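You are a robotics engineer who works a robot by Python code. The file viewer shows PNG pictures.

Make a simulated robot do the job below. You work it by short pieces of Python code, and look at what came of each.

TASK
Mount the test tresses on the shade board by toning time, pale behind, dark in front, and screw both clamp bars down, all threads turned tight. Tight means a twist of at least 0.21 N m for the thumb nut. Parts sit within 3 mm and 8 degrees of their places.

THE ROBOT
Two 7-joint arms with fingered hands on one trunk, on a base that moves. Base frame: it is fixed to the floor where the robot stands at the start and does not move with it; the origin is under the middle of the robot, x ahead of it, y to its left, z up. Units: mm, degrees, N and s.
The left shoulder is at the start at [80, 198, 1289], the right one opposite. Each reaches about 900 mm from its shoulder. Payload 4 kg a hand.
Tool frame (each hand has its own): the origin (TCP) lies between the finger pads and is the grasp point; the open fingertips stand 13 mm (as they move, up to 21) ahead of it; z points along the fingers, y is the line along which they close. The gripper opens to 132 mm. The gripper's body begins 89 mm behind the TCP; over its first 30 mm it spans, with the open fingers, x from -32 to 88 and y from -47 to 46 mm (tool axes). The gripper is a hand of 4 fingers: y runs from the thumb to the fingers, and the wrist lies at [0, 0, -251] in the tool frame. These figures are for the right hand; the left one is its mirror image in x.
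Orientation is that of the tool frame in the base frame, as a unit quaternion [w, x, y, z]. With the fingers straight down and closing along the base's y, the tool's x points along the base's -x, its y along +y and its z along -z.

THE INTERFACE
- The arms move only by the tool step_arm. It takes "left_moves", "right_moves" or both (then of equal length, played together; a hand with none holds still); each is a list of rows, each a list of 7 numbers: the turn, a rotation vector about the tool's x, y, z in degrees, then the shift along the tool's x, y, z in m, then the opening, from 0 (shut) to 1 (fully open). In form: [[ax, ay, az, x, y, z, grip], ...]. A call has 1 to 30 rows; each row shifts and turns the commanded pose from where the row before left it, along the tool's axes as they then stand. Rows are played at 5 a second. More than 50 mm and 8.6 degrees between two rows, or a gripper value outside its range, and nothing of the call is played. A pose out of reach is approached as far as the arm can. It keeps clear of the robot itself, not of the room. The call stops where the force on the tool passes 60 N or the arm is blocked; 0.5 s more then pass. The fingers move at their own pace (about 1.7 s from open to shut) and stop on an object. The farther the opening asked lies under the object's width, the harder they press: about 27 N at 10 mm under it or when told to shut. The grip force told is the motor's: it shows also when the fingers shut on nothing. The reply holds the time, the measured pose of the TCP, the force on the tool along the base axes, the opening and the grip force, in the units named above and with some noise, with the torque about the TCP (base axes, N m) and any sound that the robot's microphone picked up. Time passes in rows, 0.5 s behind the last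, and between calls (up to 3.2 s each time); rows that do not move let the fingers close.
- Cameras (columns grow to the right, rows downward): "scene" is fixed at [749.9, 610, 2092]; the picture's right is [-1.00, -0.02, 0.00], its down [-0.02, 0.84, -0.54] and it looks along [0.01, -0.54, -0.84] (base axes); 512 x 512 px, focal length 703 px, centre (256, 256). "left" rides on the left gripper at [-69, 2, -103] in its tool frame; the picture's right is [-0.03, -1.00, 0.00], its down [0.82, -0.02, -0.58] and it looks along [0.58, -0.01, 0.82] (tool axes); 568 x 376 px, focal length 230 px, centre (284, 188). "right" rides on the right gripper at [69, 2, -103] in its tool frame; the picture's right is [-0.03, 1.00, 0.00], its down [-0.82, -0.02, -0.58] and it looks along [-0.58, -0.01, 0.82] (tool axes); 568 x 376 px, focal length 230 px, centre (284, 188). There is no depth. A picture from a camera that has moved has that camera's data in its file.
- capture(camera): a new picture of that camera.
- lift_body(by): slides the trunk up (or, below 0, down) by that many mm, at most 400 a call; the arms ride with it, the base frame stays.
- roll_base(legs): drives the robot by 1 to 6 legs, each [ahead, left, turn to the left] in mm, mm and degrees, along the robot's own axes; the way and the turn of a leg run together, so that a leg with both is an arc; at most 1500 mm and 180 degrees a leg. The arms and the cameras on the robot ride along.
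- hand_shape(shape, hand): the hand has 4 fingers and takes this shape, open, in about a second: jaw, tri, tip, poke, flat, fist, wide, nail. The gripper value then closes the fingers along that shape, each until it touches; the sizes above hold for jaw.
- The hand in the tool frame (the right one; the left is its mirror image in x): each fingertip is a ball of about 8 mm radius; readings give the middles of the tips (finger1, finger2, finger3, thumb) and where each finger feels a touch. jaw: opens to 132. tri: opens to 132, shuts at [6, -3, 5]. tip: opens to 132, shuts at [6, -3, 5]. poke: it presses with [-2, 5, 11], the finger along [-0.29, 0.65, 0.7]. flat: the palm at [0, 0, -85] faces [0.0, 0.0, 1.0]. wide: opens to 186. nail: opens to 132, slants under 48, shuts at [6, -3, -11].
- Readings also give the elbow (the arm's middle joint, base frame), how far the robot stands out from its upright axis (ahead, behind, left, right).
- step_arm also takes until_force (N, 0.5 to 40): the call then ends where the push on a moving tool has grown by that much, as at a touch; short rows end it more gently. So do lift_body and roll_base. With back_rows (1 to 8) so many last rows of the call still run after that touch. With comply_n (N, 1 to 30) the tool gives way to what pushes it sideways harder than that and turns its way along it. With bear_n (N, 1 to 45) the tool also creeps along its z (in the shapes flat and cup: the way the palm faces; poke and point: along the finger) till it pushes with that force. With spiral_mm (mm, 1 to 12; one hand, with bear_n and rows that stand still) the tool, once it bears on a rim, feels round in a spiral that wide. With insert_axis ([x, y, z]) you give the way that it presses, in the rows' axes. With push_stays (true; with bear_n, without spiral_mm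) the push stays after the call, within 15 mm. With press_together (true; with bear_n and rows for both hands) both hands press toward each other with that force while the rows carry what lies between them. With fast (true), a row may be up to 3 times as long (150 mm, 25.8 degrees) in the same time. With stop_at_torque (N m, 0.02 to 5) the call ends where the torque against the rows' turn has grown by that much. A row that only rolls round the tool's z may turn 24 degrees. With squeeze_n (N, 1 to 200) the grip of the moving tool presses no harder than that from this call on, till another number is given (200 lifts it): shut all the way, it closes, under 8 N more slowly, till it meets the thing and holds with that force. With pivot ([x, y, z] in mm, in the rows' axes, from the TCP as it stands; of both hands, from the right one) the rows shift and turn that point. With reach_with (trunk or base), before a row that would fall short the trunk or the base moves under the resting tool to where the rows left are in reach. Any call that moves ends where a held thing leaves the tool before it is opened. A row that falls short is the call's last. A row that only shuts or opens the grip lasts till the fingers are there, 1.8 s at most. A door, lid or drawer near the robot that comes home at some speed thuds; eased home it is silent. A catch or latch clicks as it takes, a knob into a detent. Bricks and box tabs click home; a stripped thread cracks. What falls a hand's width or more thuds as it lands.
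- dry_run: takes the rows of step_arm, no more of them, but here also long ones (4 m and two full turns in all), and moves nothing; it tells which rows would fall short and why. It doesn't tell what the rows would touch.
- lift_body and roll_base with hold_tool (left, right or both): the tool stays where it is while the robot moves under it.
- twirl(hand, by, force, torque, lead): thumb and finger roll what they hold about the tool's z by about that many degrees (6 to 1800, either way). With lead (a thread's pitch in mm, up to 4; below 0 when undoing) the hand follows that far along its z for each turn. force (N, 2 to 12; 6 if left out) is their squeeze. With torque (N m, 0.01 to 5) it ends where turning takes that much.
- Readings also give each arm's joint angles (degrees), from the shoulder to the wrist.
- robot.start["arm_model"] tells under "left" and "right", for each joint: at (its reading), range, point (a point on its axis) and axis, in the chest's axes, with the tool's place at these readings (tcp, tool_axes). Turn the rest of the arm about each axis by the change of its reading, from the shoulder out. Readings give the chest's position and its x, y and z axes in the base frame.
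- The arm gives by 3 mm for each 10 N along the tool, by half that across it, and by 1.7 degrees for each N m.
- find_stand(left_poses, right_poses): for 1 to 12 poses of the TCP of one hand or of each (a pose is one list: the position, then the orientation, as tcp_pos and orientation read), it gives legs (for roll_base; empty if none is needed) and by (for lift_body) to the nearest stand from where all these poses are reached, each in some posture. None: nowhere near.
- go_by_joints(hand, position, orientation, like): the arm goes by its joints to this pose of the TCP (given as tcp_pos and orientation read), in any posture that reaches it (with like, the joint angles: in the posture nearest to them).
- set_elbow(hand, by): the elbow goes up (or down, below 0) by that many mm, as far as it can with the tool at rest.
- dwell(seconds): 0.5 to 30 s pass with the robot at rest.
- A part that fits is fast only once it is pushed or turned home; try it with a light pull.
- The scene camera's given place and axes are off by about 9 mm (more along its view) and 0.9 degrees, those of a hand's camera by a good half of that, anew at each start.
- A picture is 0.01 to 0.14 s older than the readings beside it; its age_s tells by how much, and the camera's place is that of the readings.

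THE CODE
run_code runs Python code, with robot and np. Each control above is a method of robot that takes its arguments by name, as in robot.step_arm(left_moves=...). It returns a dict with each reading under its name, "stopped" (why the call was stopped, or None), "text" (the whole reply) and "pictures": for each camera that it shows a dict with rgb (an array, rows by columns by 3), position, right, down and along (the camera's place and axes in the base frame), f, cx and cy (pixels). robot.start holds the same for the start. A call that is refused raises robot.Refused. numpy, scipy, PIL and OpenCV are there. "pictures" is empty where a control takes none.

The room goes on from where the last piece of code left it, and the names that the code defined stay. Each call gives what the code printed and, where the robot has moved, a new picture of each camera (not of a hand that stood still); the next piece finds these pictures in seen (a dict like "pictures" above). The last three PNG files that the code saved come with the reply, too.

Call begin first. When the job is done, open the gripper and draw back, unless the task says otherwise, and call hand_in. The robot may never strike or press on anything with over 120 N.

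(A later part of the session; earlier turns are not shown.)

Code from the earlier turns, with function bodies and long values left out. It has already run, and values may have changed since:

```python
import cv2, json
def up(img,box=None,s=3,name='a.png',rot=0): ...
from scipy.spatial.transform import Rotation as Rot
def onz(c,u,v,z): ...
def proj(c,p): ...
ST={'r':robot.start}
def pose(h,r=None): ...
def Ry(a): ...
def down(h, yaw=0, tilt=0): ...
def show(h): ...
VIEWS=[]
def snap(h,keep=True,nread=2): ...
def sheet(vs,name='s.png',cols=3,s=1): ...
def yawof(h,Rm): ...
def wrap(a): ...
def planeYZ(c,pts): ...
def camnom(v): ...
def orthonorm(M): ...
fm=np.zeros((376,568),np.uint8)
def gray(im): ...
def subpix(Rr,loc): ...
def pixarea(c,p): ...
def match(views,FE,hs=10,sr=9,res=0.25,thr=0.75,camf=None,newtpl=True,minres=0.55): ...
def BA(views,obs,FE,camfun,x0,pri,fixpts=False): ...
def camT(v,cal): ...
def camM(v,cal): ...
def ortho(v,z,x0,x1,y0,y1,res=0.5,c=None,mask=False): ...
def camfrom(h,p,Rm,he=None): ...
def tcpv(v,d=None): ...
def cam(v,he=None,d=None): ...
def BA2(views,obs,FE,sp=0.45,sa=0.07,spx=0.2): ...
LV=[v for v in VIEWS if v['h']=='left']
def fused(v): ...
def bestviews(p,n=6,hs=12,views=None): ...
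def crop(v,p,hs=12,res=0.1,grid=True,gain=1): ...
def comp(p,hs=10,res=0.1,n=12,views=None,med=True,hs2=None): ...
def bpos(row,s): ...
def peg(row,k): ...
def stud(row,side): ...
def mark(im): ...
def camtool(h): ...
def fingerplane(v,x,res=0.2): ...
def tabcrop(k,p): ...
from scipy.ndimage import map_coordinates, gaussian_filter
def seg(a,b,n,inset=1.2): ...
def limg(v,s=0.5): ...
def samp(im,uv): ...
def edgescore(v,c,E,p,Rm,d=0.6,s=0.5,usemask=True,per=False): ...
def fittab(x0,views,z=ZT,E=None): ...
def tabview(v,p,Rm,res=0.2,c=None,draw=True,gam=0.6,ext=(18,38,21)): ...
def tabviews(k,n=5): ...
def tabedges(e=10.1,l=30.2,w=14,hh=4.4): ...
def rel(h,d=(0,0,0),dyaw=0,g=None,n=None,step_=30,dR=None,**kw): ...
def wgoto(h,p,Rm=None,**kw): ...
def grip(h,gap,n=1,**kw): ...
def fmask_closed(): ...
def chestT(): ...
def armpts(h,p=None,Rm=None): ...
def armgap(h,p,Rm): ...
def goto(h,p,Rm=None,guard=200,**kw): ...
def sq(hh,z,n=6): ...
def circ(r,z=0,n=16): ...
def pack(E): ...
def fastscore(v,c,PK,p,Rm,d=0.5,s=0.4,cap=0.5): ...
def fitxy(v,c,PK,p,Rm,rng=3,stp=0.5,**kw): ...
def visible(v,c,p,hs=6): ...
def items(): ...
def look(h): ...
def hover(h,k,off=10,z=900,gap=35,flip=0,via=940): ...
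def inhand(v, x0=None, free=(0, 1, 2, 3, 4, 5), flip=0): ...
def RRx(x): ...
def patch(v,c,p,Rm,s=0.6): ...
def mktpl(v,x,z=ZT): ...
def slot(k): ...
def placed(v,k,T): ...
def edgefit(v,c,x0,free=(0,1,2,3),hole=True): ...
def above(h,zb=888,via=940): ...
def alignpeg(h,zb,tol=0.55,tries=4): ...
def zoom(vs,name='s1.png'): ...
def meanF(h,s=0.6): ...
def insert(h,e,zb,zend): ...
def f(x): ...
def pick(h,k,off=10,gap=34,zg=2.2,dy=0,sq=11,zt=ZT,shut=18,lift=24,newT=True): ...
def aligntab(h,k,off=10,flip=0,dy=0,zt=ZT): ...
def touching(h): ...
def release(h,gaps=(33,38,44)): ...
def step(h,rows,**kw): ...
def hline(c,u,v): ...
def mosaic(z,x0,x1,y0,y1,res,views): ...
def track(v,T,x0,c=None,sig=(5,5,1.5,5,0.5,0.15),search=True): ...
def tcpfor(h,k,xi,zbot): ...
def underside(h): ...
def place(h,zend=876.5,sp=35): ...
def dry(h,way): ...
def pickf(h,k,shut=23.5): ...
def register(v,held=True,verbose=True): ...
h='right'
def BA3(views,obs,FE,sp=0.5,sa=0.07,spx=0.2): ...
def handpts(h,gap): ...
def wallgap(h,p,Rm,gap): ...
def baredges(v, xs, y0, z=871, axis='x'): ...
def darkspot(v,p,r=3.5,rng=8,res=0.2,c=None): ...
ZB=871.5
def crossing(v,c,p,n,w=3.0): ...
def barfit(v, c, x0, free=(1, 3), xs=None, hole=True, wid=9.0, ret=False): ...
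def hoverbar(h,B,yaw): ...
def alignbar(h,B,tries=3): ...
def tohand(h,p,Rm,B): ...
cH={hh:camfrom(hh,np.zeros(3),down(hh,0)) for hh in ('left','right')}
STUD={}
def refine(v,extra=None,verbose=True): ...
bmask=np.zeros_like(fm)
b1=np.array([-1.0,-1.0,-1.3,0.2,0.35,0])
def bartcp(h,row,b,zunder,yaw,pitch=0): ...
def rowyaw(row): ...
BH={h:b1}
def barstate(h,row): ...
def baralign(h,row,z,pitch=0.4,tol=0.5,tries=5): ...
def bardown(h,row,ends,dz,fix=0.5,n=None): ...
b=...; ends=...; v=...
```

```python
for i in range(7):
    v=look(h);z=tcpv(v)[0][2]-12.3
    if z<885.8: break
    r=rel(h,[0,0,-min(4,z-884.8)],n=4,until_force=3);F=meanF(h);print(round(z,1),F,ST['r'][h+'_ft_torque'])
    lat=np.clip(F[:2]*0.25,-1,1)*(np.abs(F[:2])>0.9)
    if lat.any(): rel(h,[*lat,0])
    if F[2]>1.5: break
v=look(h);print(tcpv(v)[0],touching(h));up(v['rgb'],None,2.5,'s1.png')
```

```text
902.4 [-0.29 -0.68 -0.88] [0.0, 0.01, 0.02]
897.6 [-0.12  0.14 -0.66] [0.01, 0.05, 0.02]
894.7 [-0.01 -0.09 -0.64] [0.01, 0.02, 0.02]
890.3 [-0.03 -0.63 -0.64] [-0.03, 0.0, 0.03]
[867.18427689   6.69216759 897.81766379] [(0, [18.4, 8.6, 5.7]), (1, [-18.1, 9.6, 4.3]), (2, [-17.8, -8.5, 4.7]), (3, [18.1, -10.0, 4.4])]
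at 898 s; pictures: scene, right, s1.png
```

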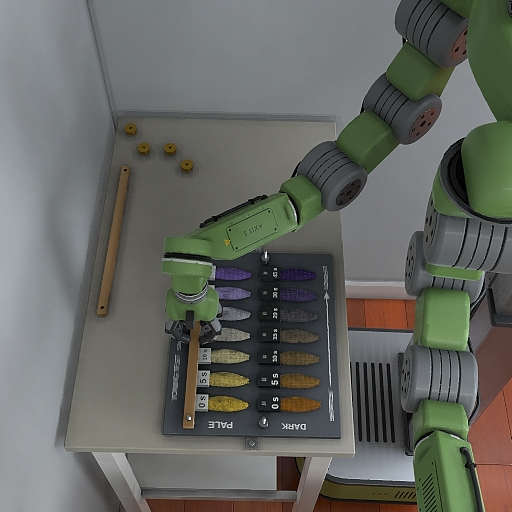

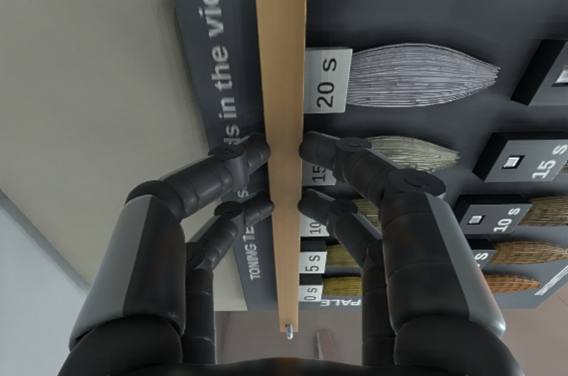

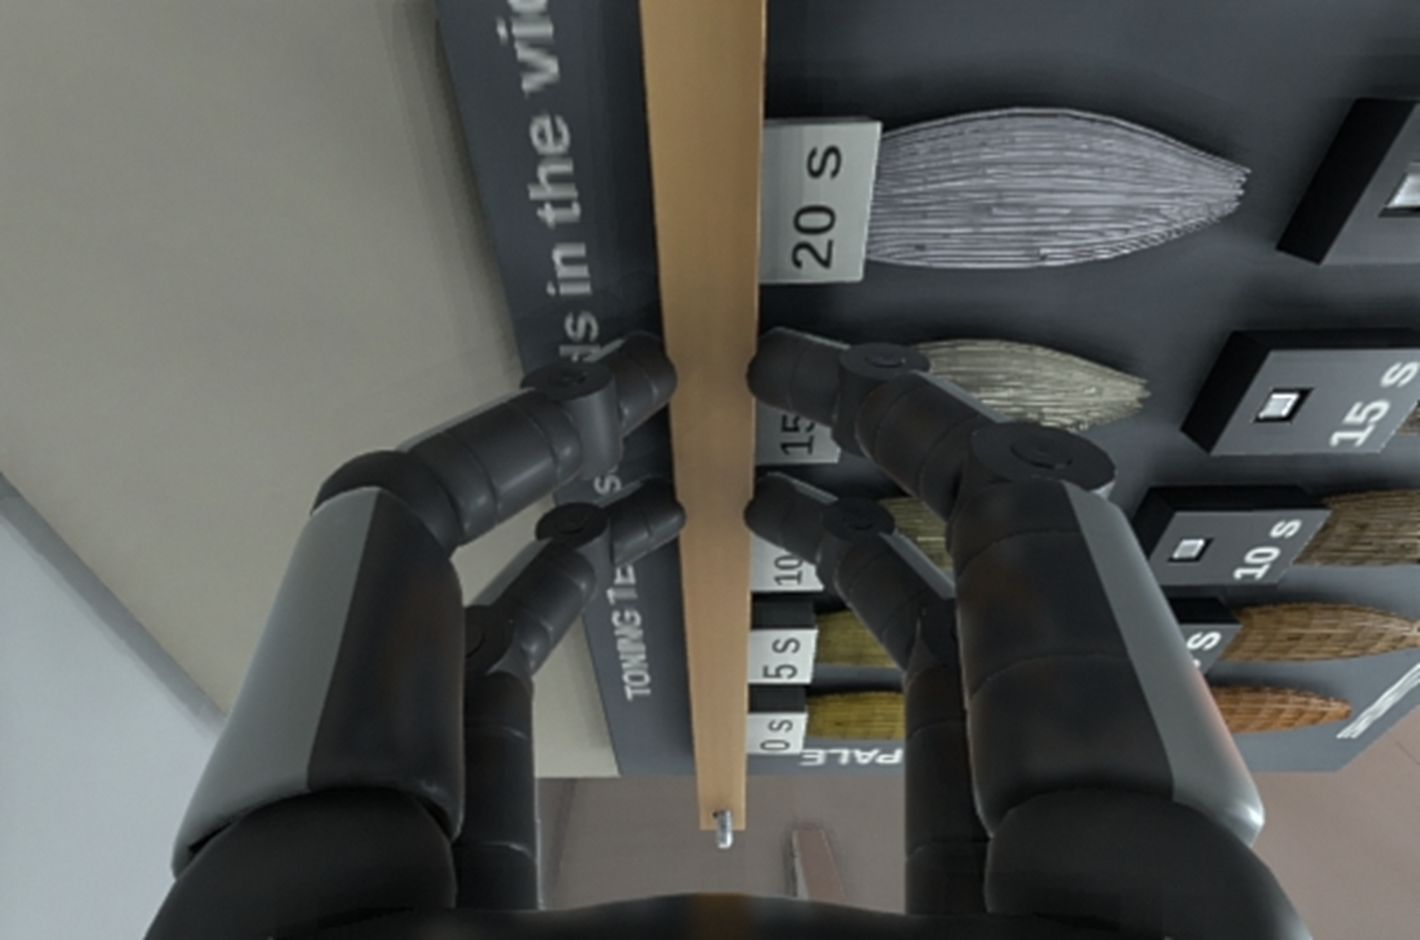

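```python
grip(h,30,3);print(touching(h),ST['r'][h+'_finger_gap']);assert not [x for i,x in touching(h) if abs(x[1])<12]
rel(h,[0,0,6],n=2);v=look(h);rel(h,[0,0,36],step_=15)
wgoto(h,[880,-150,940],down(h,20),g=34/132);va=look(h)
B1V=[]
for p,yw in [((985,-80,935),10),((985,-230,935),0),((985,-385,935),0)]:
    wgoto(h,p,down(h,yw));B1V.append(look(h))
sheet([va]+B1V,'s1.png',2,1.4)
```

```text
[(0, [15.0, 23.0, 14.1])] 30.9
at 910 s; pictures: scene, right, s1.png
```

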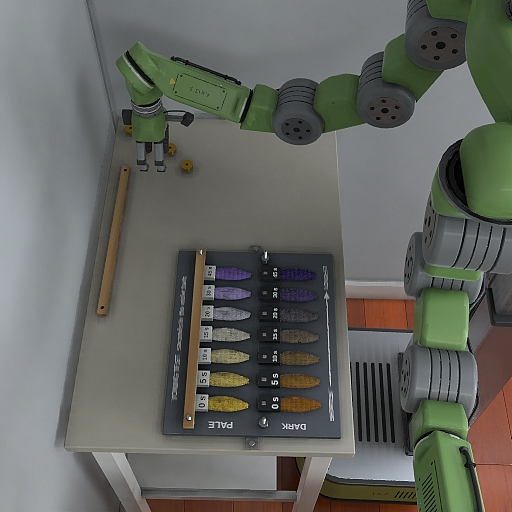

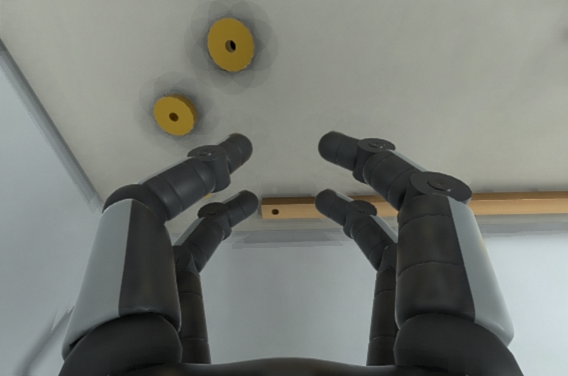

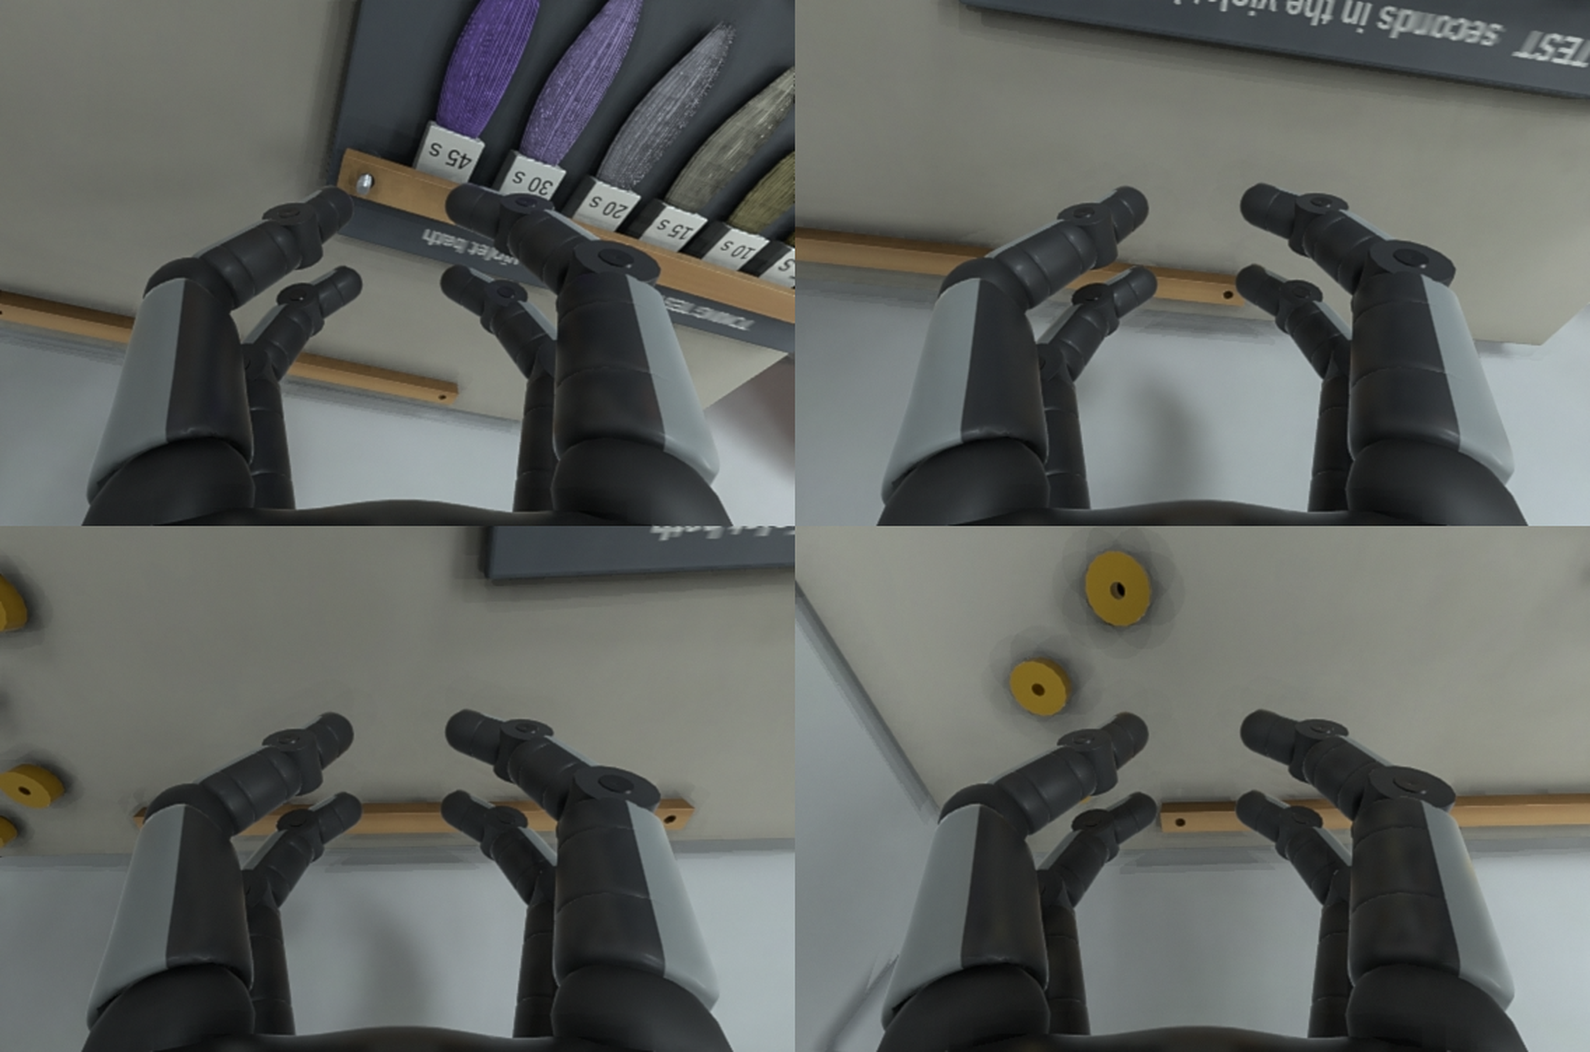

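```python
hl=darkspot(dict(B1V[0],fm=np.zeros_like(fm)),np.array([1057.5,-48,ZB]),3.7,5)[0];hr=darkspot(B1V[2],np.array([1059,-397.5,ZB]),3.7,5)[0];print(hl,hr,np.linalg.norm(hl-hr))
cb=(hl+hr)/2;Rd=down(h,0,-12);g=50;gy=g/2+7.5
p1=np.array([cb[0]-9-8-1.3,cb[1],860.4+9.0])-Rd@[18,0,5];print(p1,wallgap(h,p1,Rd,g),wallgap(h,p1+[0,0,25],Rd,g),p1+Rd@[-18,0,5])
wgoto(h,[1000,cb[1],925],Rd,g=g/132);wgoto(h,p1+[-10,0,22],Rd,step_=15);v=look(h);p,Rm=tcpv(v)
rel(h,(p1+[0,0,20]-p),step_=5);v=look(h);p,Rm=tcpv(v);print(p-p1);va=v
r=rel(h,np.r_[(p1-p)[:2]*0.7,(p1-p)[2]],n=12,until_force=2.5);show(h);print(touching(h));v=look(h);print(tcpv(v)[0]-p1);sheet([va,v],'s1.png',2,1.4)
```

```text
[1058.72238083  -46.81739407  871.5       ] [1060.7208025  -396.08228188  871.5       ] 349.2706050413158
[1057.98869002 -221.44983797  878.03314844] (9, 283, np.float64(860.9)) (9, 283, np.float64(885.9)) [1076.63490529 -221.44983797  876.88482087]
[ 0.51851481  2.14475324 19.0223702 ]
right [1059.4, -223.0, 879.3] [0.106, 0.001, 0.994, -0.001] F [-0.8, 0.7, -0.3] T [0.03, 0.02, -0.03] gap 50.1 0.0 q [-10.2, 31.3, 10.3, 55.3, 146.0, 102.3, 68.5]
[]
[-0.43742311  0.04848686  1.36690937]
at 918 s; pictures: scene, right, s1.png
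```

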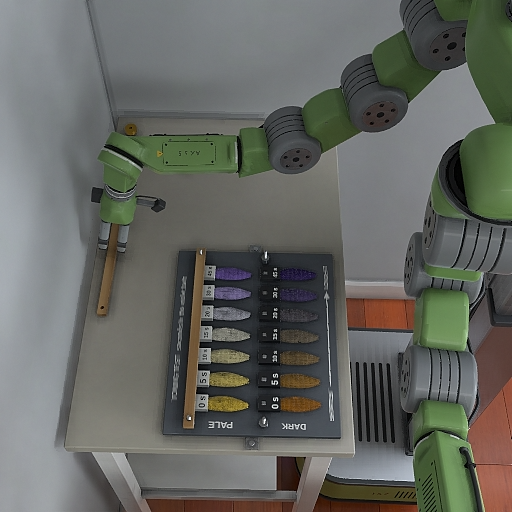

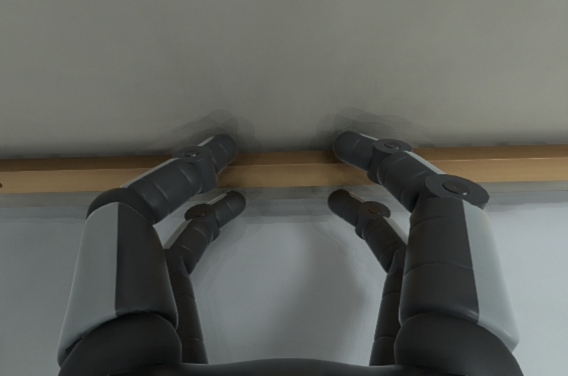

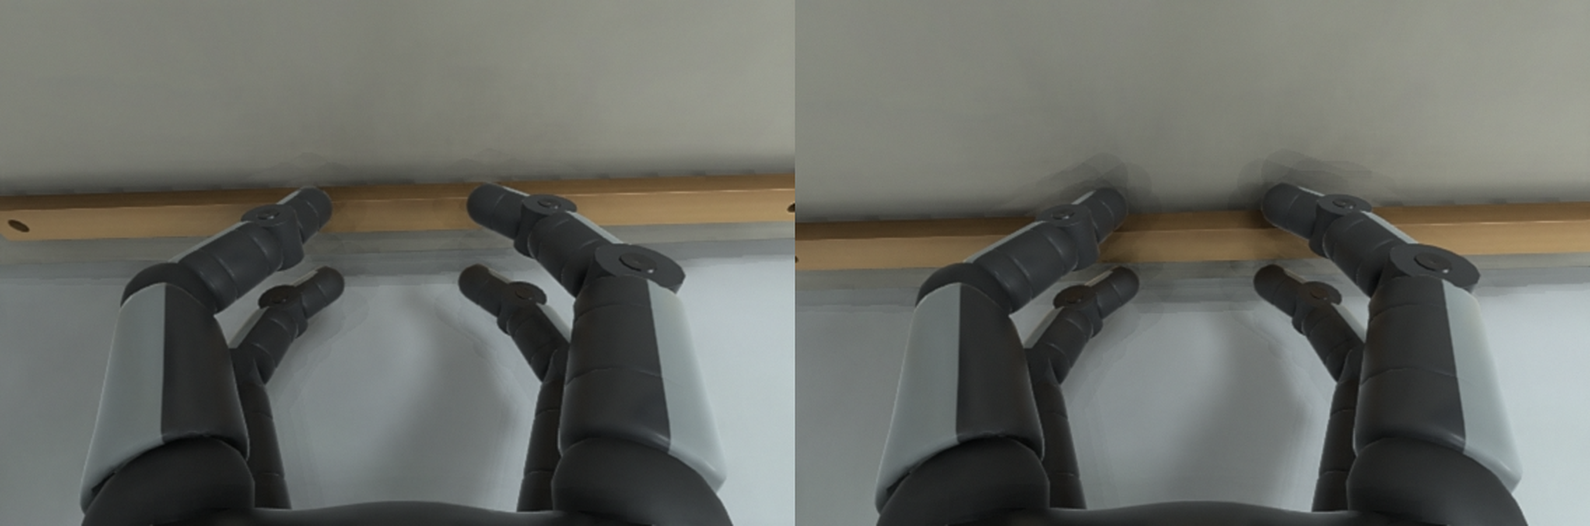

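```python
r=rel(h,[-2.5,0,-1.7],dR=Ry(1.5),n=3,until_force=3);print(touching(h))
r=rel(h,[-10,0,-1.0],dR=Ry(3.5),n=7,until_force=4);print(touching(h));va=look(h);print(tcpv(va)[0])
r=rel(h,[-55,0,-0.9],dR=Ry(3),n=16,until_force=4);print(touching(h));vb=look(h);print(tcpv(vb)[0])
rel(h,[1,0,0]);rel(h,[0,0,45],step_=15)
B1V=[]
for p,yw in [((950,-370,930),0),((985,-330,930),-60),((965,-70,930),20),((990,-90,925),90),((995,-180,930),90)]:
    wgoto(h,p,down(h,yw),g=34/132);B1V.append(look(h))
sheet([vb]+B1V,'s1.png',3)
```

```text
[(0, [22.7, 32.8, 13.6]), (2, [-11.7, -33.8, 8.5])]
[(0, [22.4, 33.6, 15.3])]
[1045.77026776 -221.51784714  877.46223751]
[]
[ 990.79676245 -221.90220211  877.09780806]
at 940 s; pictures: scene, right, s1.png
```

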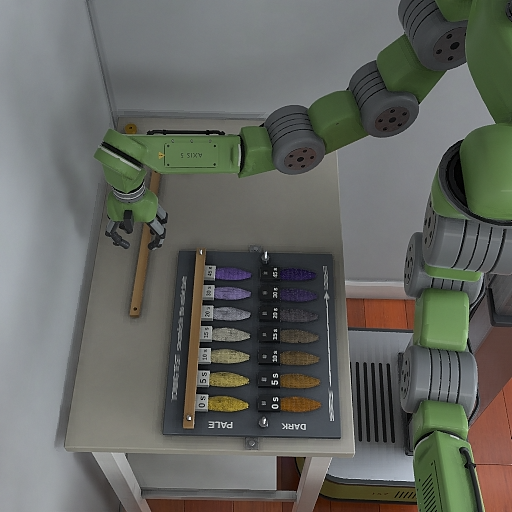

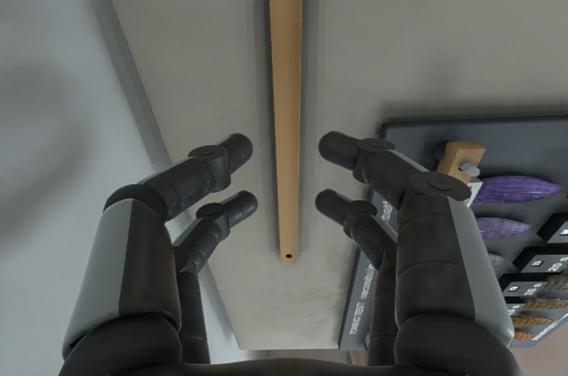

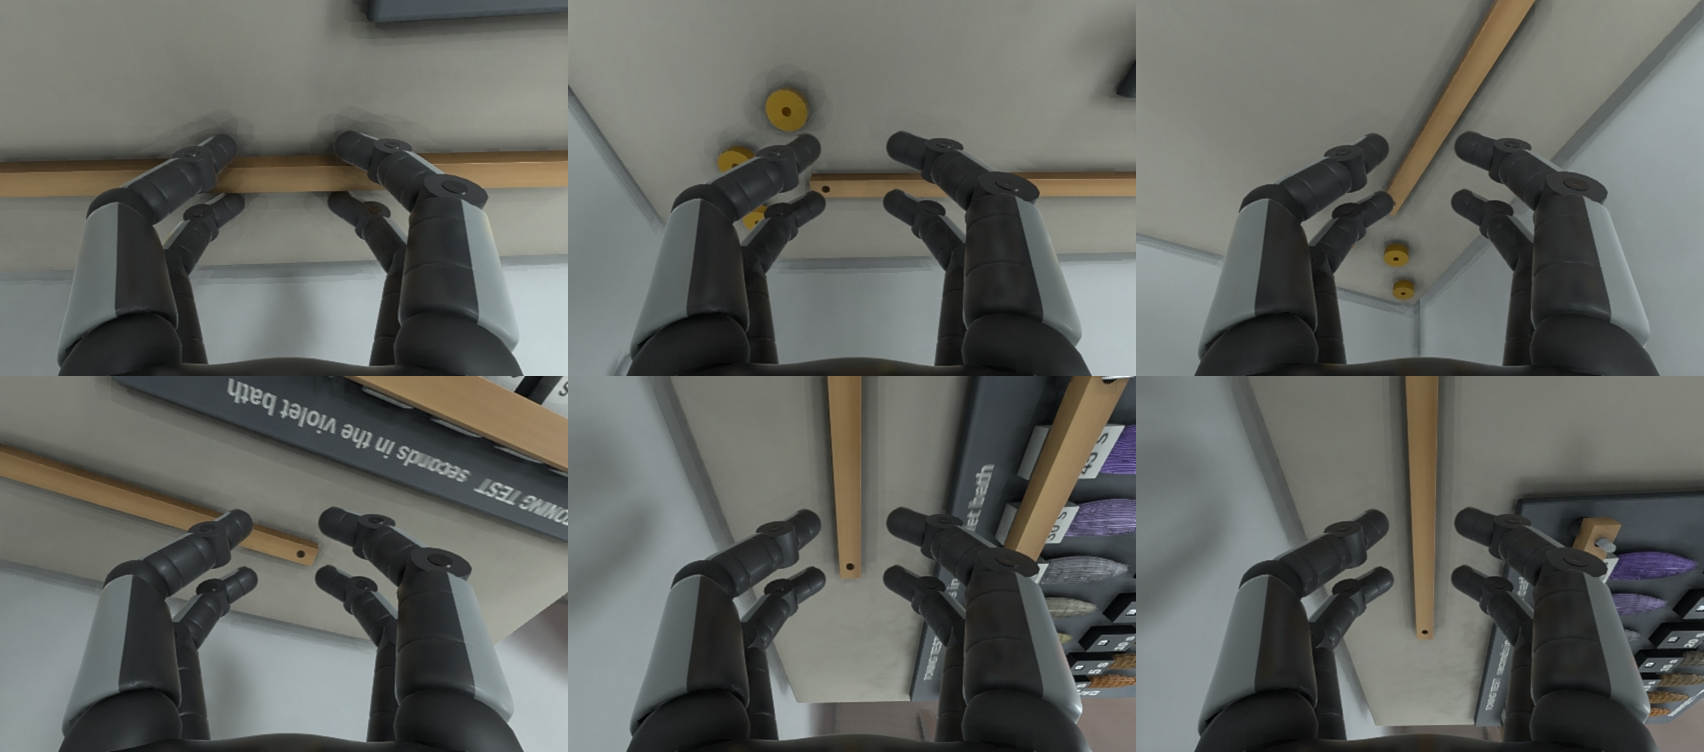

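```python
def spot(v,u,w,z,r=3.7): return darkspot(dict(v,fm=np.zeros_like(fm)),onz(cam(v),u,w,z),r,3)[0]
hr=spot(B1V[0],257,189,ZB);hls=[spot(B1V[2],301,178,ZB),spot(B1V[3],282,191,ZB),spot(B1V[4],288,256,ZB)];print(hr,np.round(hls,2));hl=np.mean(hls,0)
u=(hl-hr)/np.linalg.norm(hl-hr);print(np.linalg.norm(hl-hr))
BAR=np.r_[(0.65*(hl-175*u)+0.35*(hr+175*u))[:2],ZB,np.degrees(np.arctan2(u[1],u[0])),0,0];print(BAR)
hoverbar(h,BAR,BAR[3]);v,x,p,d=alignbar(h,BAR)
r=rel(h,d*0.5+[0,0,872.5-p[2]],n=14,until_force=2);print(touching(h));rel(h,[0,0,0.5]);v0=look(h);p,Rm=tcpv(v0);Bv=barfit(v0,cam(v0),BAR,(0,1,3))[0];print(p,Bv)
Bv[:2]=(Bv[:2]+BAR[:2])/2;b0=tohand(h,p,Rm,Bv);print(b0.round(2));bref=barfit(v0,cH[h],b0,(1,2,3,4))[0];print('ref',bref.round(2))
r=grip(h,7,1,squeeze_n=12);print(r[h+'_finger_gap'],r[h+'_gripper_force'],touching(h))
rel(h,[0,0,8],n=4)
for i in range(3):
    v=look(h);b,q,ok=barfit(v,cH[h],b0,(1,2,3,4));print(b.round(2),round(q,2),ok,ST['r'][h+'_finger_gap'],meanF(h,2))
up(v['rgb'],None,2,'s1.png')
```

```text
[ 991.91204613 -397.84348922  871.5       ] [[993.99 -46.52 871.5 ]
 [994.32 -45.71 871.5 ]
 [994.07 -47.96 871.5 ]]
351.11849758563767
[ 993.02115606 -222.11996593  871.5          89.63837241    0.            0.        ]
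bar [-0.06  1.89  0.    0.01  0.    0.  ] 0.08 True move [-0.3  -0.63  0.  ] [ 0.27 -0.17  0.16] z 890.5
STOPPED stopped in row 14 (right hand): the force on the tool changed by as much as was asked; the commanded pose now lies on the row's line, as far along as the tool got
[]
[ 991.4297868  -221.61646381  874.85807605] [ 992.35551863 -220.85280115  871.5          89.68898157    0.            0.        ]
[ 0.16 -1.27 -3.35  0.16 -0.26  0.  ]
ref [ 0.16 -0.93 -3.01  0.16 -0.24  0.  ]
15.9 12.0 [(0, [17.6, 7.7, 4.8]), (1, [-18.0, 8.9, 5.1]), (2, [-18.2, -8.7, 5.1]), (3, [16.9, -10.4, 5.1])]
[ 0.16 -0.77 -2.5   0.33 -0.11  0.  ] 0.06 True 15.3 [ 0.14 -0.06 -0.66]
[ 0.16 -0.77 -2.55  0.33 -0.12  0.  ] 0.06 True 15.3 [-0.01  0.01 -0.25]
[ 0.16 -0.77 -2.49  0.34 -0.11  0.  ] 0.06 True 15.3 [ 0.08  0.12 -0.4 ]
at 956 s; pictures: scene, right, s1.png
```

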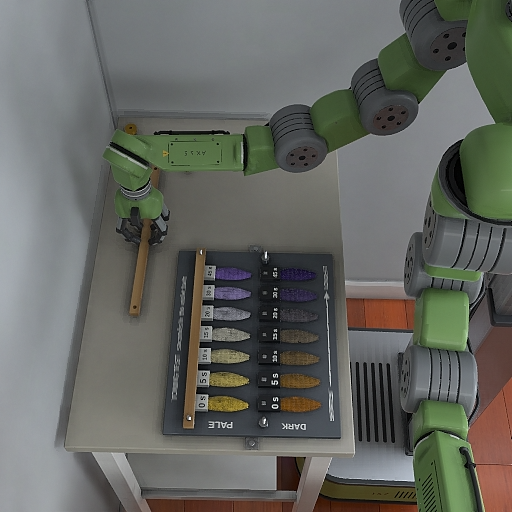

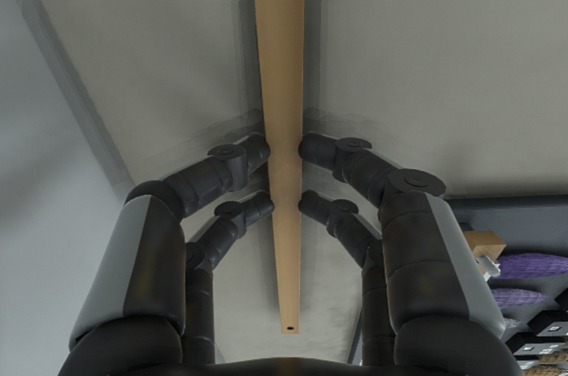

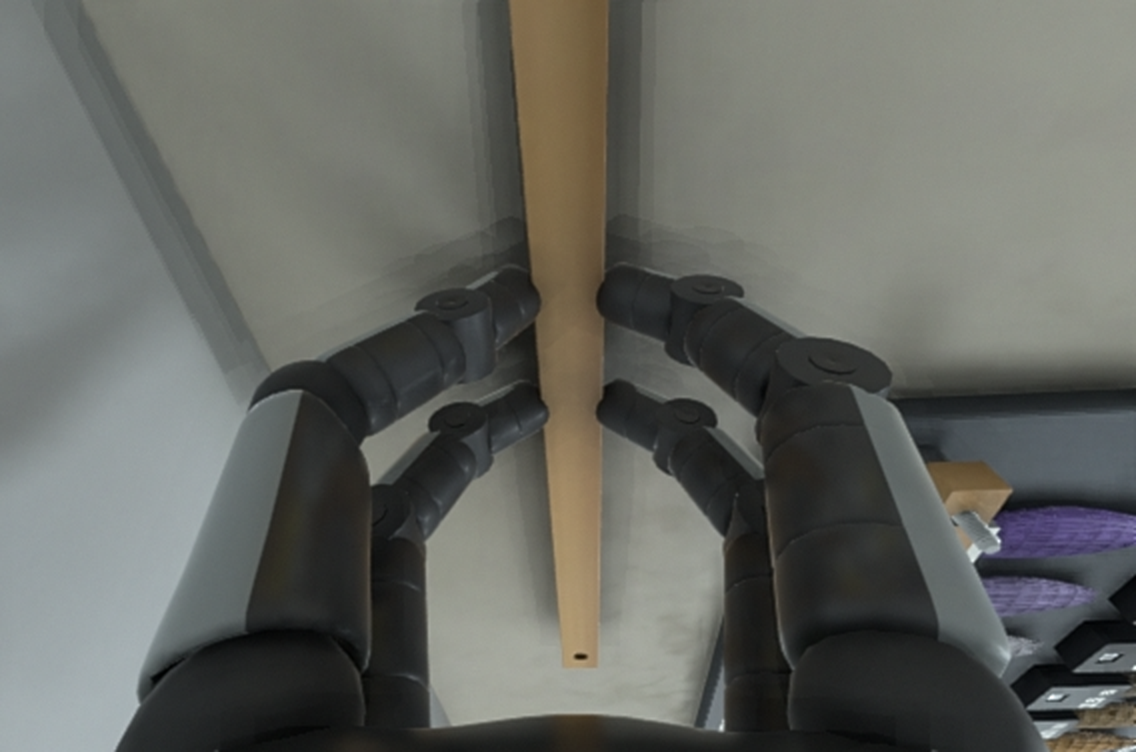

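```python
BH[h]=np.array([0.0,-0.8,-2.0,0.33,0.05,0])
rel(h,[0,0,937-pose(h)[0][2]],step_=12)
pt,Rt=bartcp(h,'d',BH[h],922,rowyaw('d'));wgoto(h,pt,Rt,step_=18);show(h)
v,ends=baralign(h,'d',913,tol=0.7,tries=3);v,p,Rm,b,ends=barstate(h,'d');up(v['rgb'],None,2,'s1.png')
```

```text
STOPPED stopped in row 5 (right hand): the held thing left the tool; the commanded pose is now the measured one
right [734.9, 0.5, 933.8] [-0.003, 0.712, -0.702, -0.001] F [0.3, 0.3, 0.3] T [0.02, -0.01, 0.02] gap 7.5 0.0 q [-51.2, -6.8, 44.5, 76.6, 117.7, 150.7, -12.0]
  refine [-0.44 -0.75 -0.02 -0.02 -0.02 -0.02] ['p15', 'p20', 't2'] res 0.09
Traceback (most recent call last):
  File "code100", line 5, in <module>
    v,ends=baralign(h,'d',913,tol=0.7,tries=3);v,p,Rm,b,ends=barstate(h,'d');up(v['rgb'],None,2,'s1.png')
           ~~~~~~~~^^^^^^^^^^^^^^^^^^^^^^^^^^^
  File "code92", line 14, in baralign
    v,p,Rm,b,ends=barstate(h,row);pt,Rt=bartcp(h,row,b,z,rowyaw(row),pitch)
                  ~~~~~~~~^^^^^^^
  File "code92", line 6, in barstate
    v=look(h);refine(v,bmask);b,q,ok=barfit(v,cH[h],BH[h],(1,3,4));assert ok;BH[h]=b
                                                                          ^^
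AssertionError
at 963 s; pictures: scene, right
```

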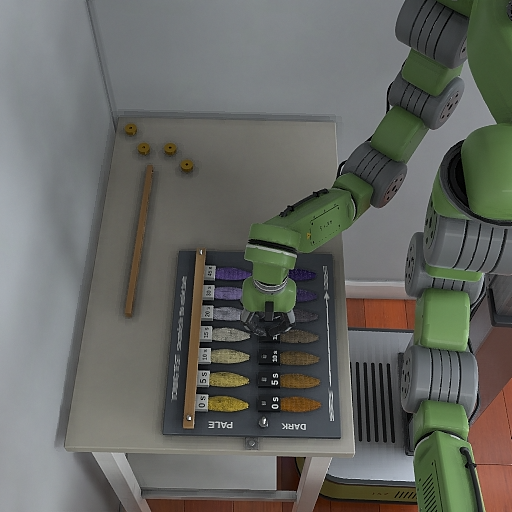

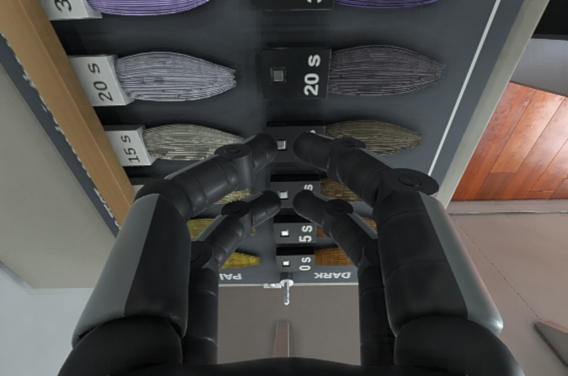

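```python
_step2=step
ALLOW_LEFT=[False]
def step(h,rows,**kw):
    r=_step2(h,rows,**kw)
    if r['stopped'] and ('left the tool' in r['stopped'] and not ALLOW_LEFT[0] or 'limit' in r['stopped'] or 'blocked' in r['stopped']): raise RuntimeError(r['stopped'])
    return r
rel(h,[0,0,10],g=34/132)
B1V=[]
for p,yw in [((960,-100,940),10),((965,-370,935),0),((990,-330,935),-90),((1000,-110,935),90),((975,-80,940),150)]:
    print(wallgap(h,np.array(p),down(h,yw),34));wgoto(h,p,down(h,yw),g=34/132);B1V.append(look(h))
sheet(B1V,'s1.png',3)
```

```text
(79, 408, np.float64(926.5))
(73, 138, np.float64(921.5))
(56, 170, np.float64(921.5))
(46, 357, np.float64(921.5))
Traceback (most recent call last):
  File "code101", line 11, in <module>
    print(wallgap(h,np.array(p),down(h,yw),34));wgoto(h,p,down(h,yw),g=34/132);B1V.append(look(h))
                                                ~~~~~^^^^^^^^^^^^^^^^^^^^^^^^^
  File "code25", line 12, in wgoto
    def wgoto(h,p,Rm=None,**kw): return goto(h,np.array(p,float)-NOM[h]['b'],Rm,**kw)
                                        ~~~~^^^^^^^^^^^^^^^^^^^^^^^^^^^^^^^^^^^^^^^^^
  File "code27", line 20, in goto
    if g<guard and g<g0: raise RuntimeError('arms too near: %.0f'%g)
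                         ^^^^^^^^^^^^^^^^^^^^^^^^^^^^^^^^^^^^^^^^^^^
RuntimeError: arms too near: 123
at 972 s; pictures: scene, right
```

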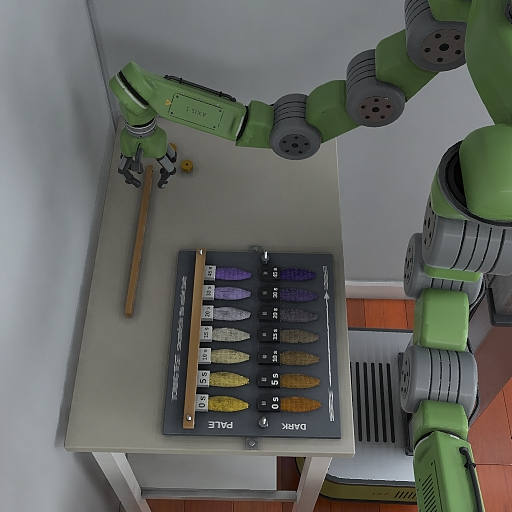

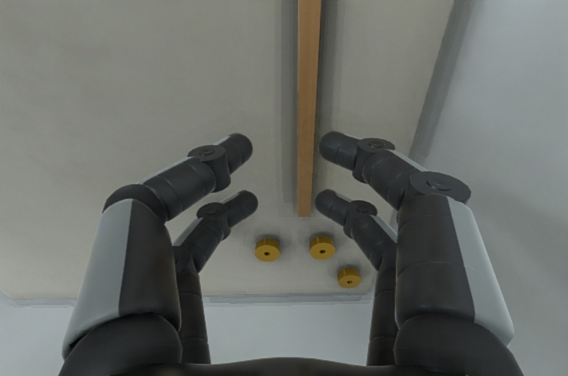

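```python
wgoto(h,(975,-220,940),down(h,0))
for p,yw in [((985,-110,935),90),((965,-60,940),175)]:
    print(wallgap(h,np.array(p),down(h,yw),34));wgoto(h,p,down(h,yw),g=34/132);B1V.append(look(h))
sheet(B1V,'s1.png',3)
```

```text
(61, 357, np.float64(921.5))
(40, 448, np.float64(926.5))
at 982 s; pictures: scene, right, s1.png
```

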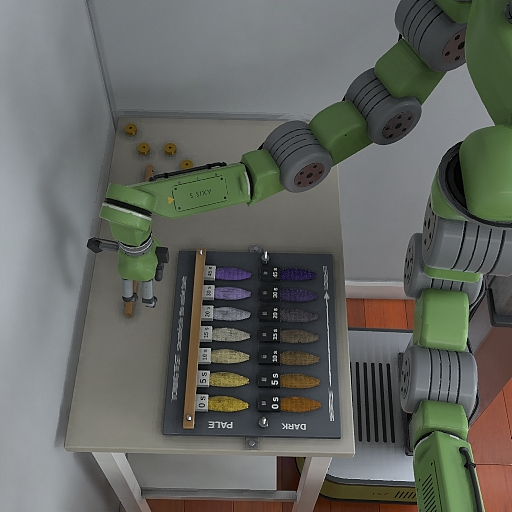

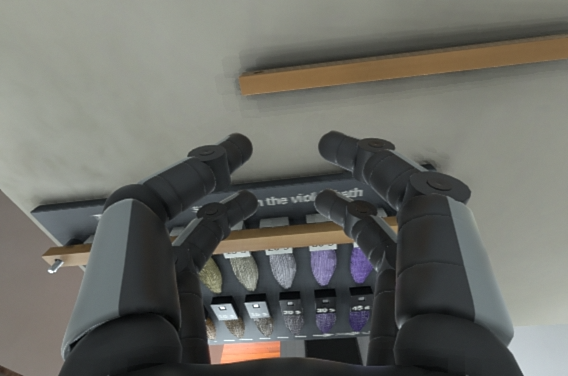

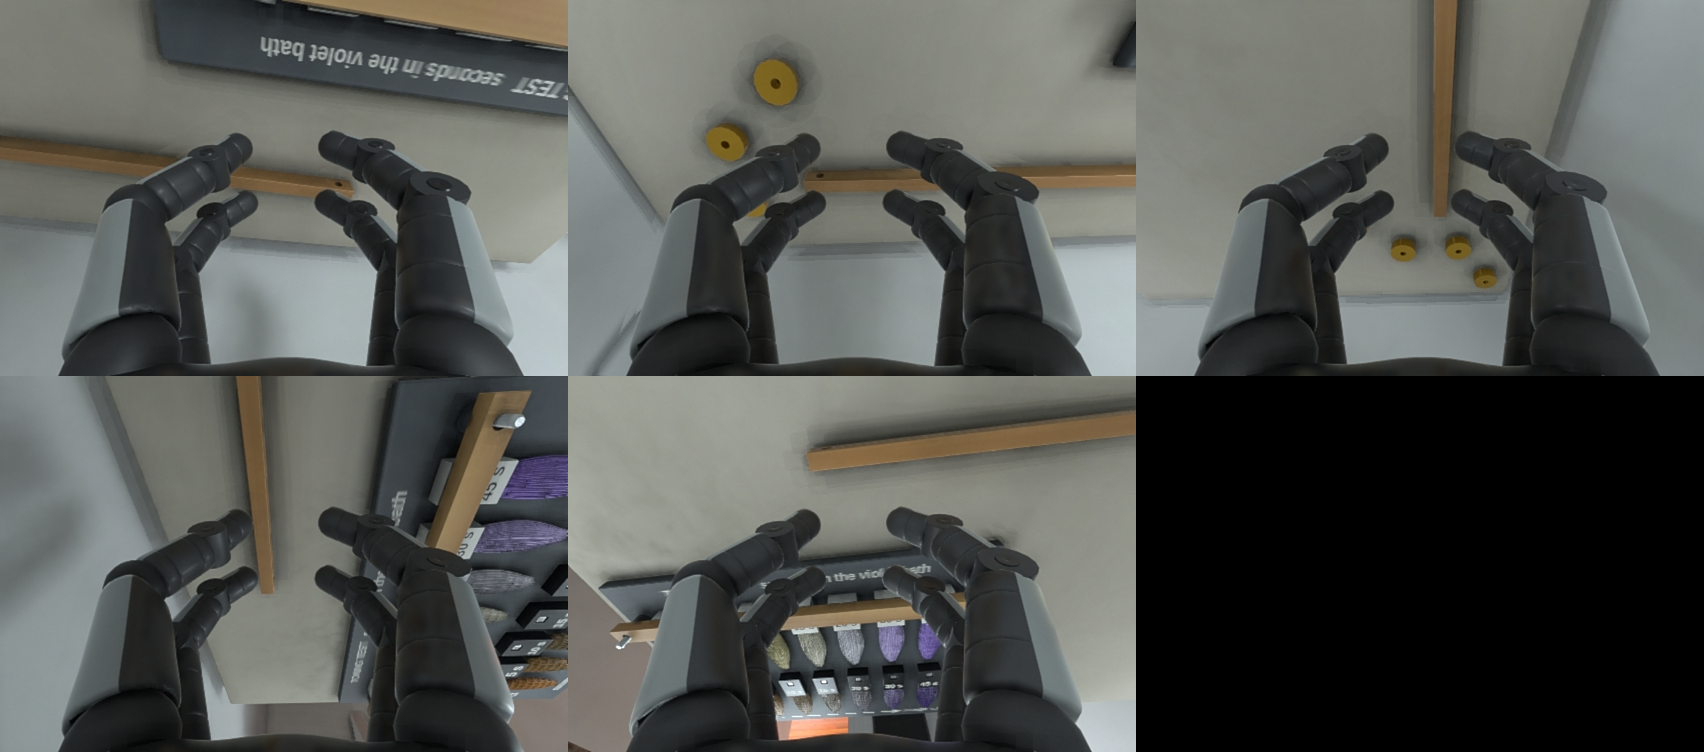

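```python
print(baredges(B1V[2],[-290,-330,-380],1003,878.4,'y'),baredges(B1V[3],[-150,-100,-50],1003,878.4,'y'))
wgoto(h,(960,-120,940),down(h,90));wgoto(h,(960,-150,935),down(h,0))
SV=[]
for y in (-110,-220,-330):
    wgoto(h,(975,y,905),down(h,0,-25),g=120/132,step_=25);SV.append(snap(h,False))
wgoto(h,(960,-220,935),down(h,0),g=34/132);sheet(SV,'s1.png',3)
```

```text
[(-290, np.float64(1000.0), np.float64(1012.4)), (-330, np.float64(999.8), np.float64(1012.8)), (-380, np.float64(1000.2), np.float64(1012.2))] [(-150, np.float64(998.6), np.float64(1011.6)), (-100, np.float64(998.4), np.float64(1011.8)), (-50, np.float64(998.4), np.float64(1011.0))]
at 994 s; pictures: scene, right, s1.png
```

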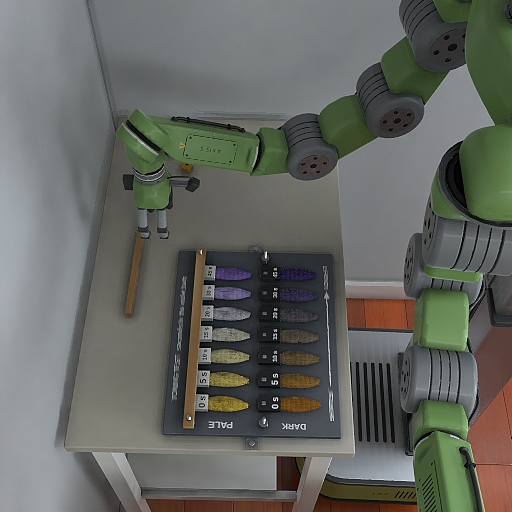

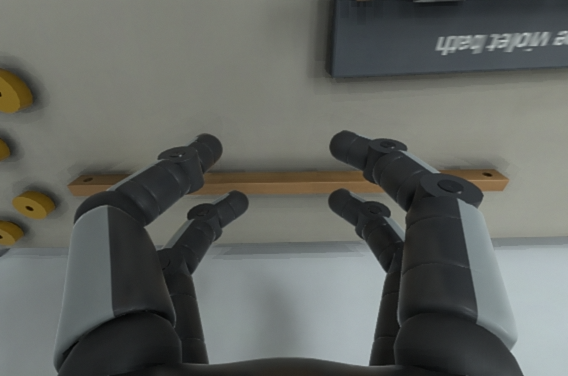

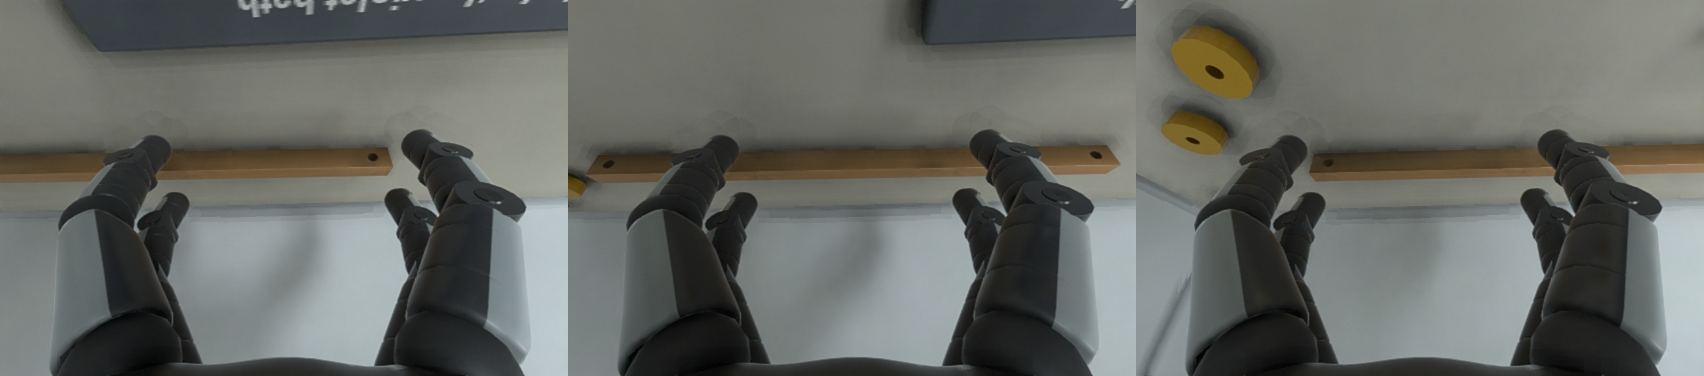

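```python
def strip(views,o,a,b,masks=None):
    s=np.arange(-186,186,0.3);t=np.arange(-8,8.01,0.3);Tt,Ss=np.meshgrid(t,s,indexing='ij');Pp=o+Ss[...,None]*a+Tt[...,None]*b;acc=0;W=0
    for v in views:
        c=cam(v);uv=proj(c,Pp).astype(np.float32);dep=(Pp-c['position'])@c['along'];uv[dep<10]=-100
        im=cv2.remap(v['rgb'],uv[...,0],uv[...,1],cv2.INTER_CUBIC).astype(float);w=((im[...,0]-im[...,2])/(im.sum(-1)+1)>0.12).astype(np.uint8);w=cv2.erode(w,np.ones((1,15),np.uint8))*(100/np.linalg.norm(Pp-c['position'],axis=-1))**4
        L=np.log(im+5);acc=acc+np.stack([L[...,1]-gaussian_filter(L[...,1]*(w>0),(30,25))/(gaussian_filter((w>0)*1.,(30,25))+1e-6),L[...,0]-L[...,1]],-1)*w[...,None];W=W+w
    r=acc/(W[...,None]+1e-9);a_=np.clip(128+r[...,0]*1200,0,255);b_=np.clip(128+(r[...,1]-np.median(r[...,1]))*1800,0,255)
    return np.vstack([a_,b_,np.full((10,a_.shape[1]),255)])
ey=np.array([-0.0052,1,0]);rows=[strip(SV,np.array([1000.2,-222,869.4]),ey,np.array([0,0,1.])),strip([VIEWS[i] for i in (11,12,13,14,33,39)]+LV[:4],np.array([1058.2,-222.5,871.5]),ey,np.array([1.,0,0])),strip([v0],np.r_[Bv[:3]],RRx(Bv)[:,0],-RRx(Bv)[:,1]),strip(B1V[:5],np.array([1005.7,-222,878.4]),ey,np.array([.6,0,0]))]
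up(np.vstack(rows),None,1.35,'s1.png')
```

```text
at 994 s; pictures: s1.png
```

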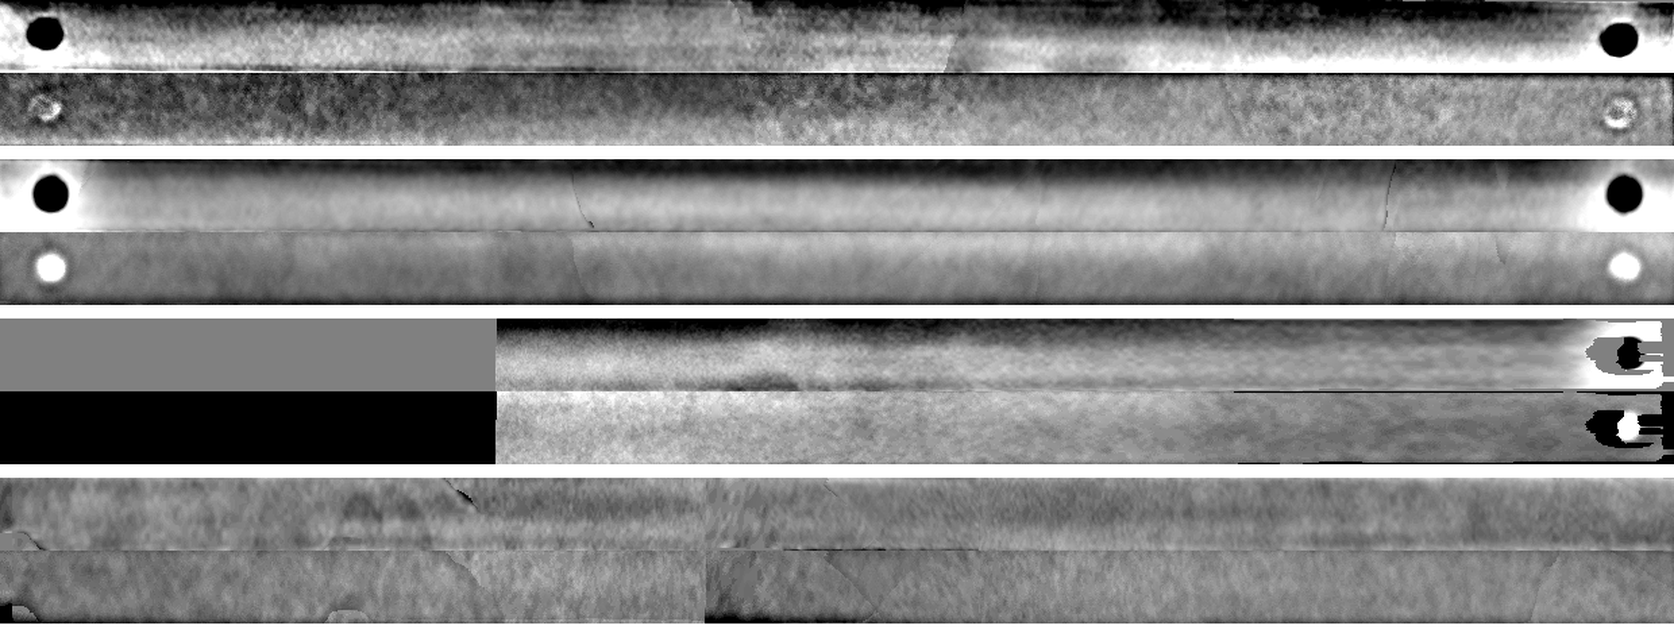

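```python
p1=np.array([1011.5+8+3-18,-222,885.0]);print(wallgap(h,p1,down(h,0),50))
wgoto(h,p1+[0,0,25],down(h,0),g=50/132,step_=20);v=look(h);p,Rm=tcpv(v);print(p-p1)
r=rel(h,p1-p,n=12,until_force=2.5);assert not r['stopped'];va=look(h)
r=rel(h,[-17,0,0],n=14,until_force=4);print(touching(h));vb=look(h);print(tcpv(vb)[0]);sheet([va,vb],'s1.png',2,1.4)
```

```text
(34, 282, np.float64(871.5))
[ 0.00908699 -0.29810663 24.54145958]
[]
[ 988.71423333 -223.06336351  883.6281753 ]
at 1003 s; pictures: scene, right, s1.png
```

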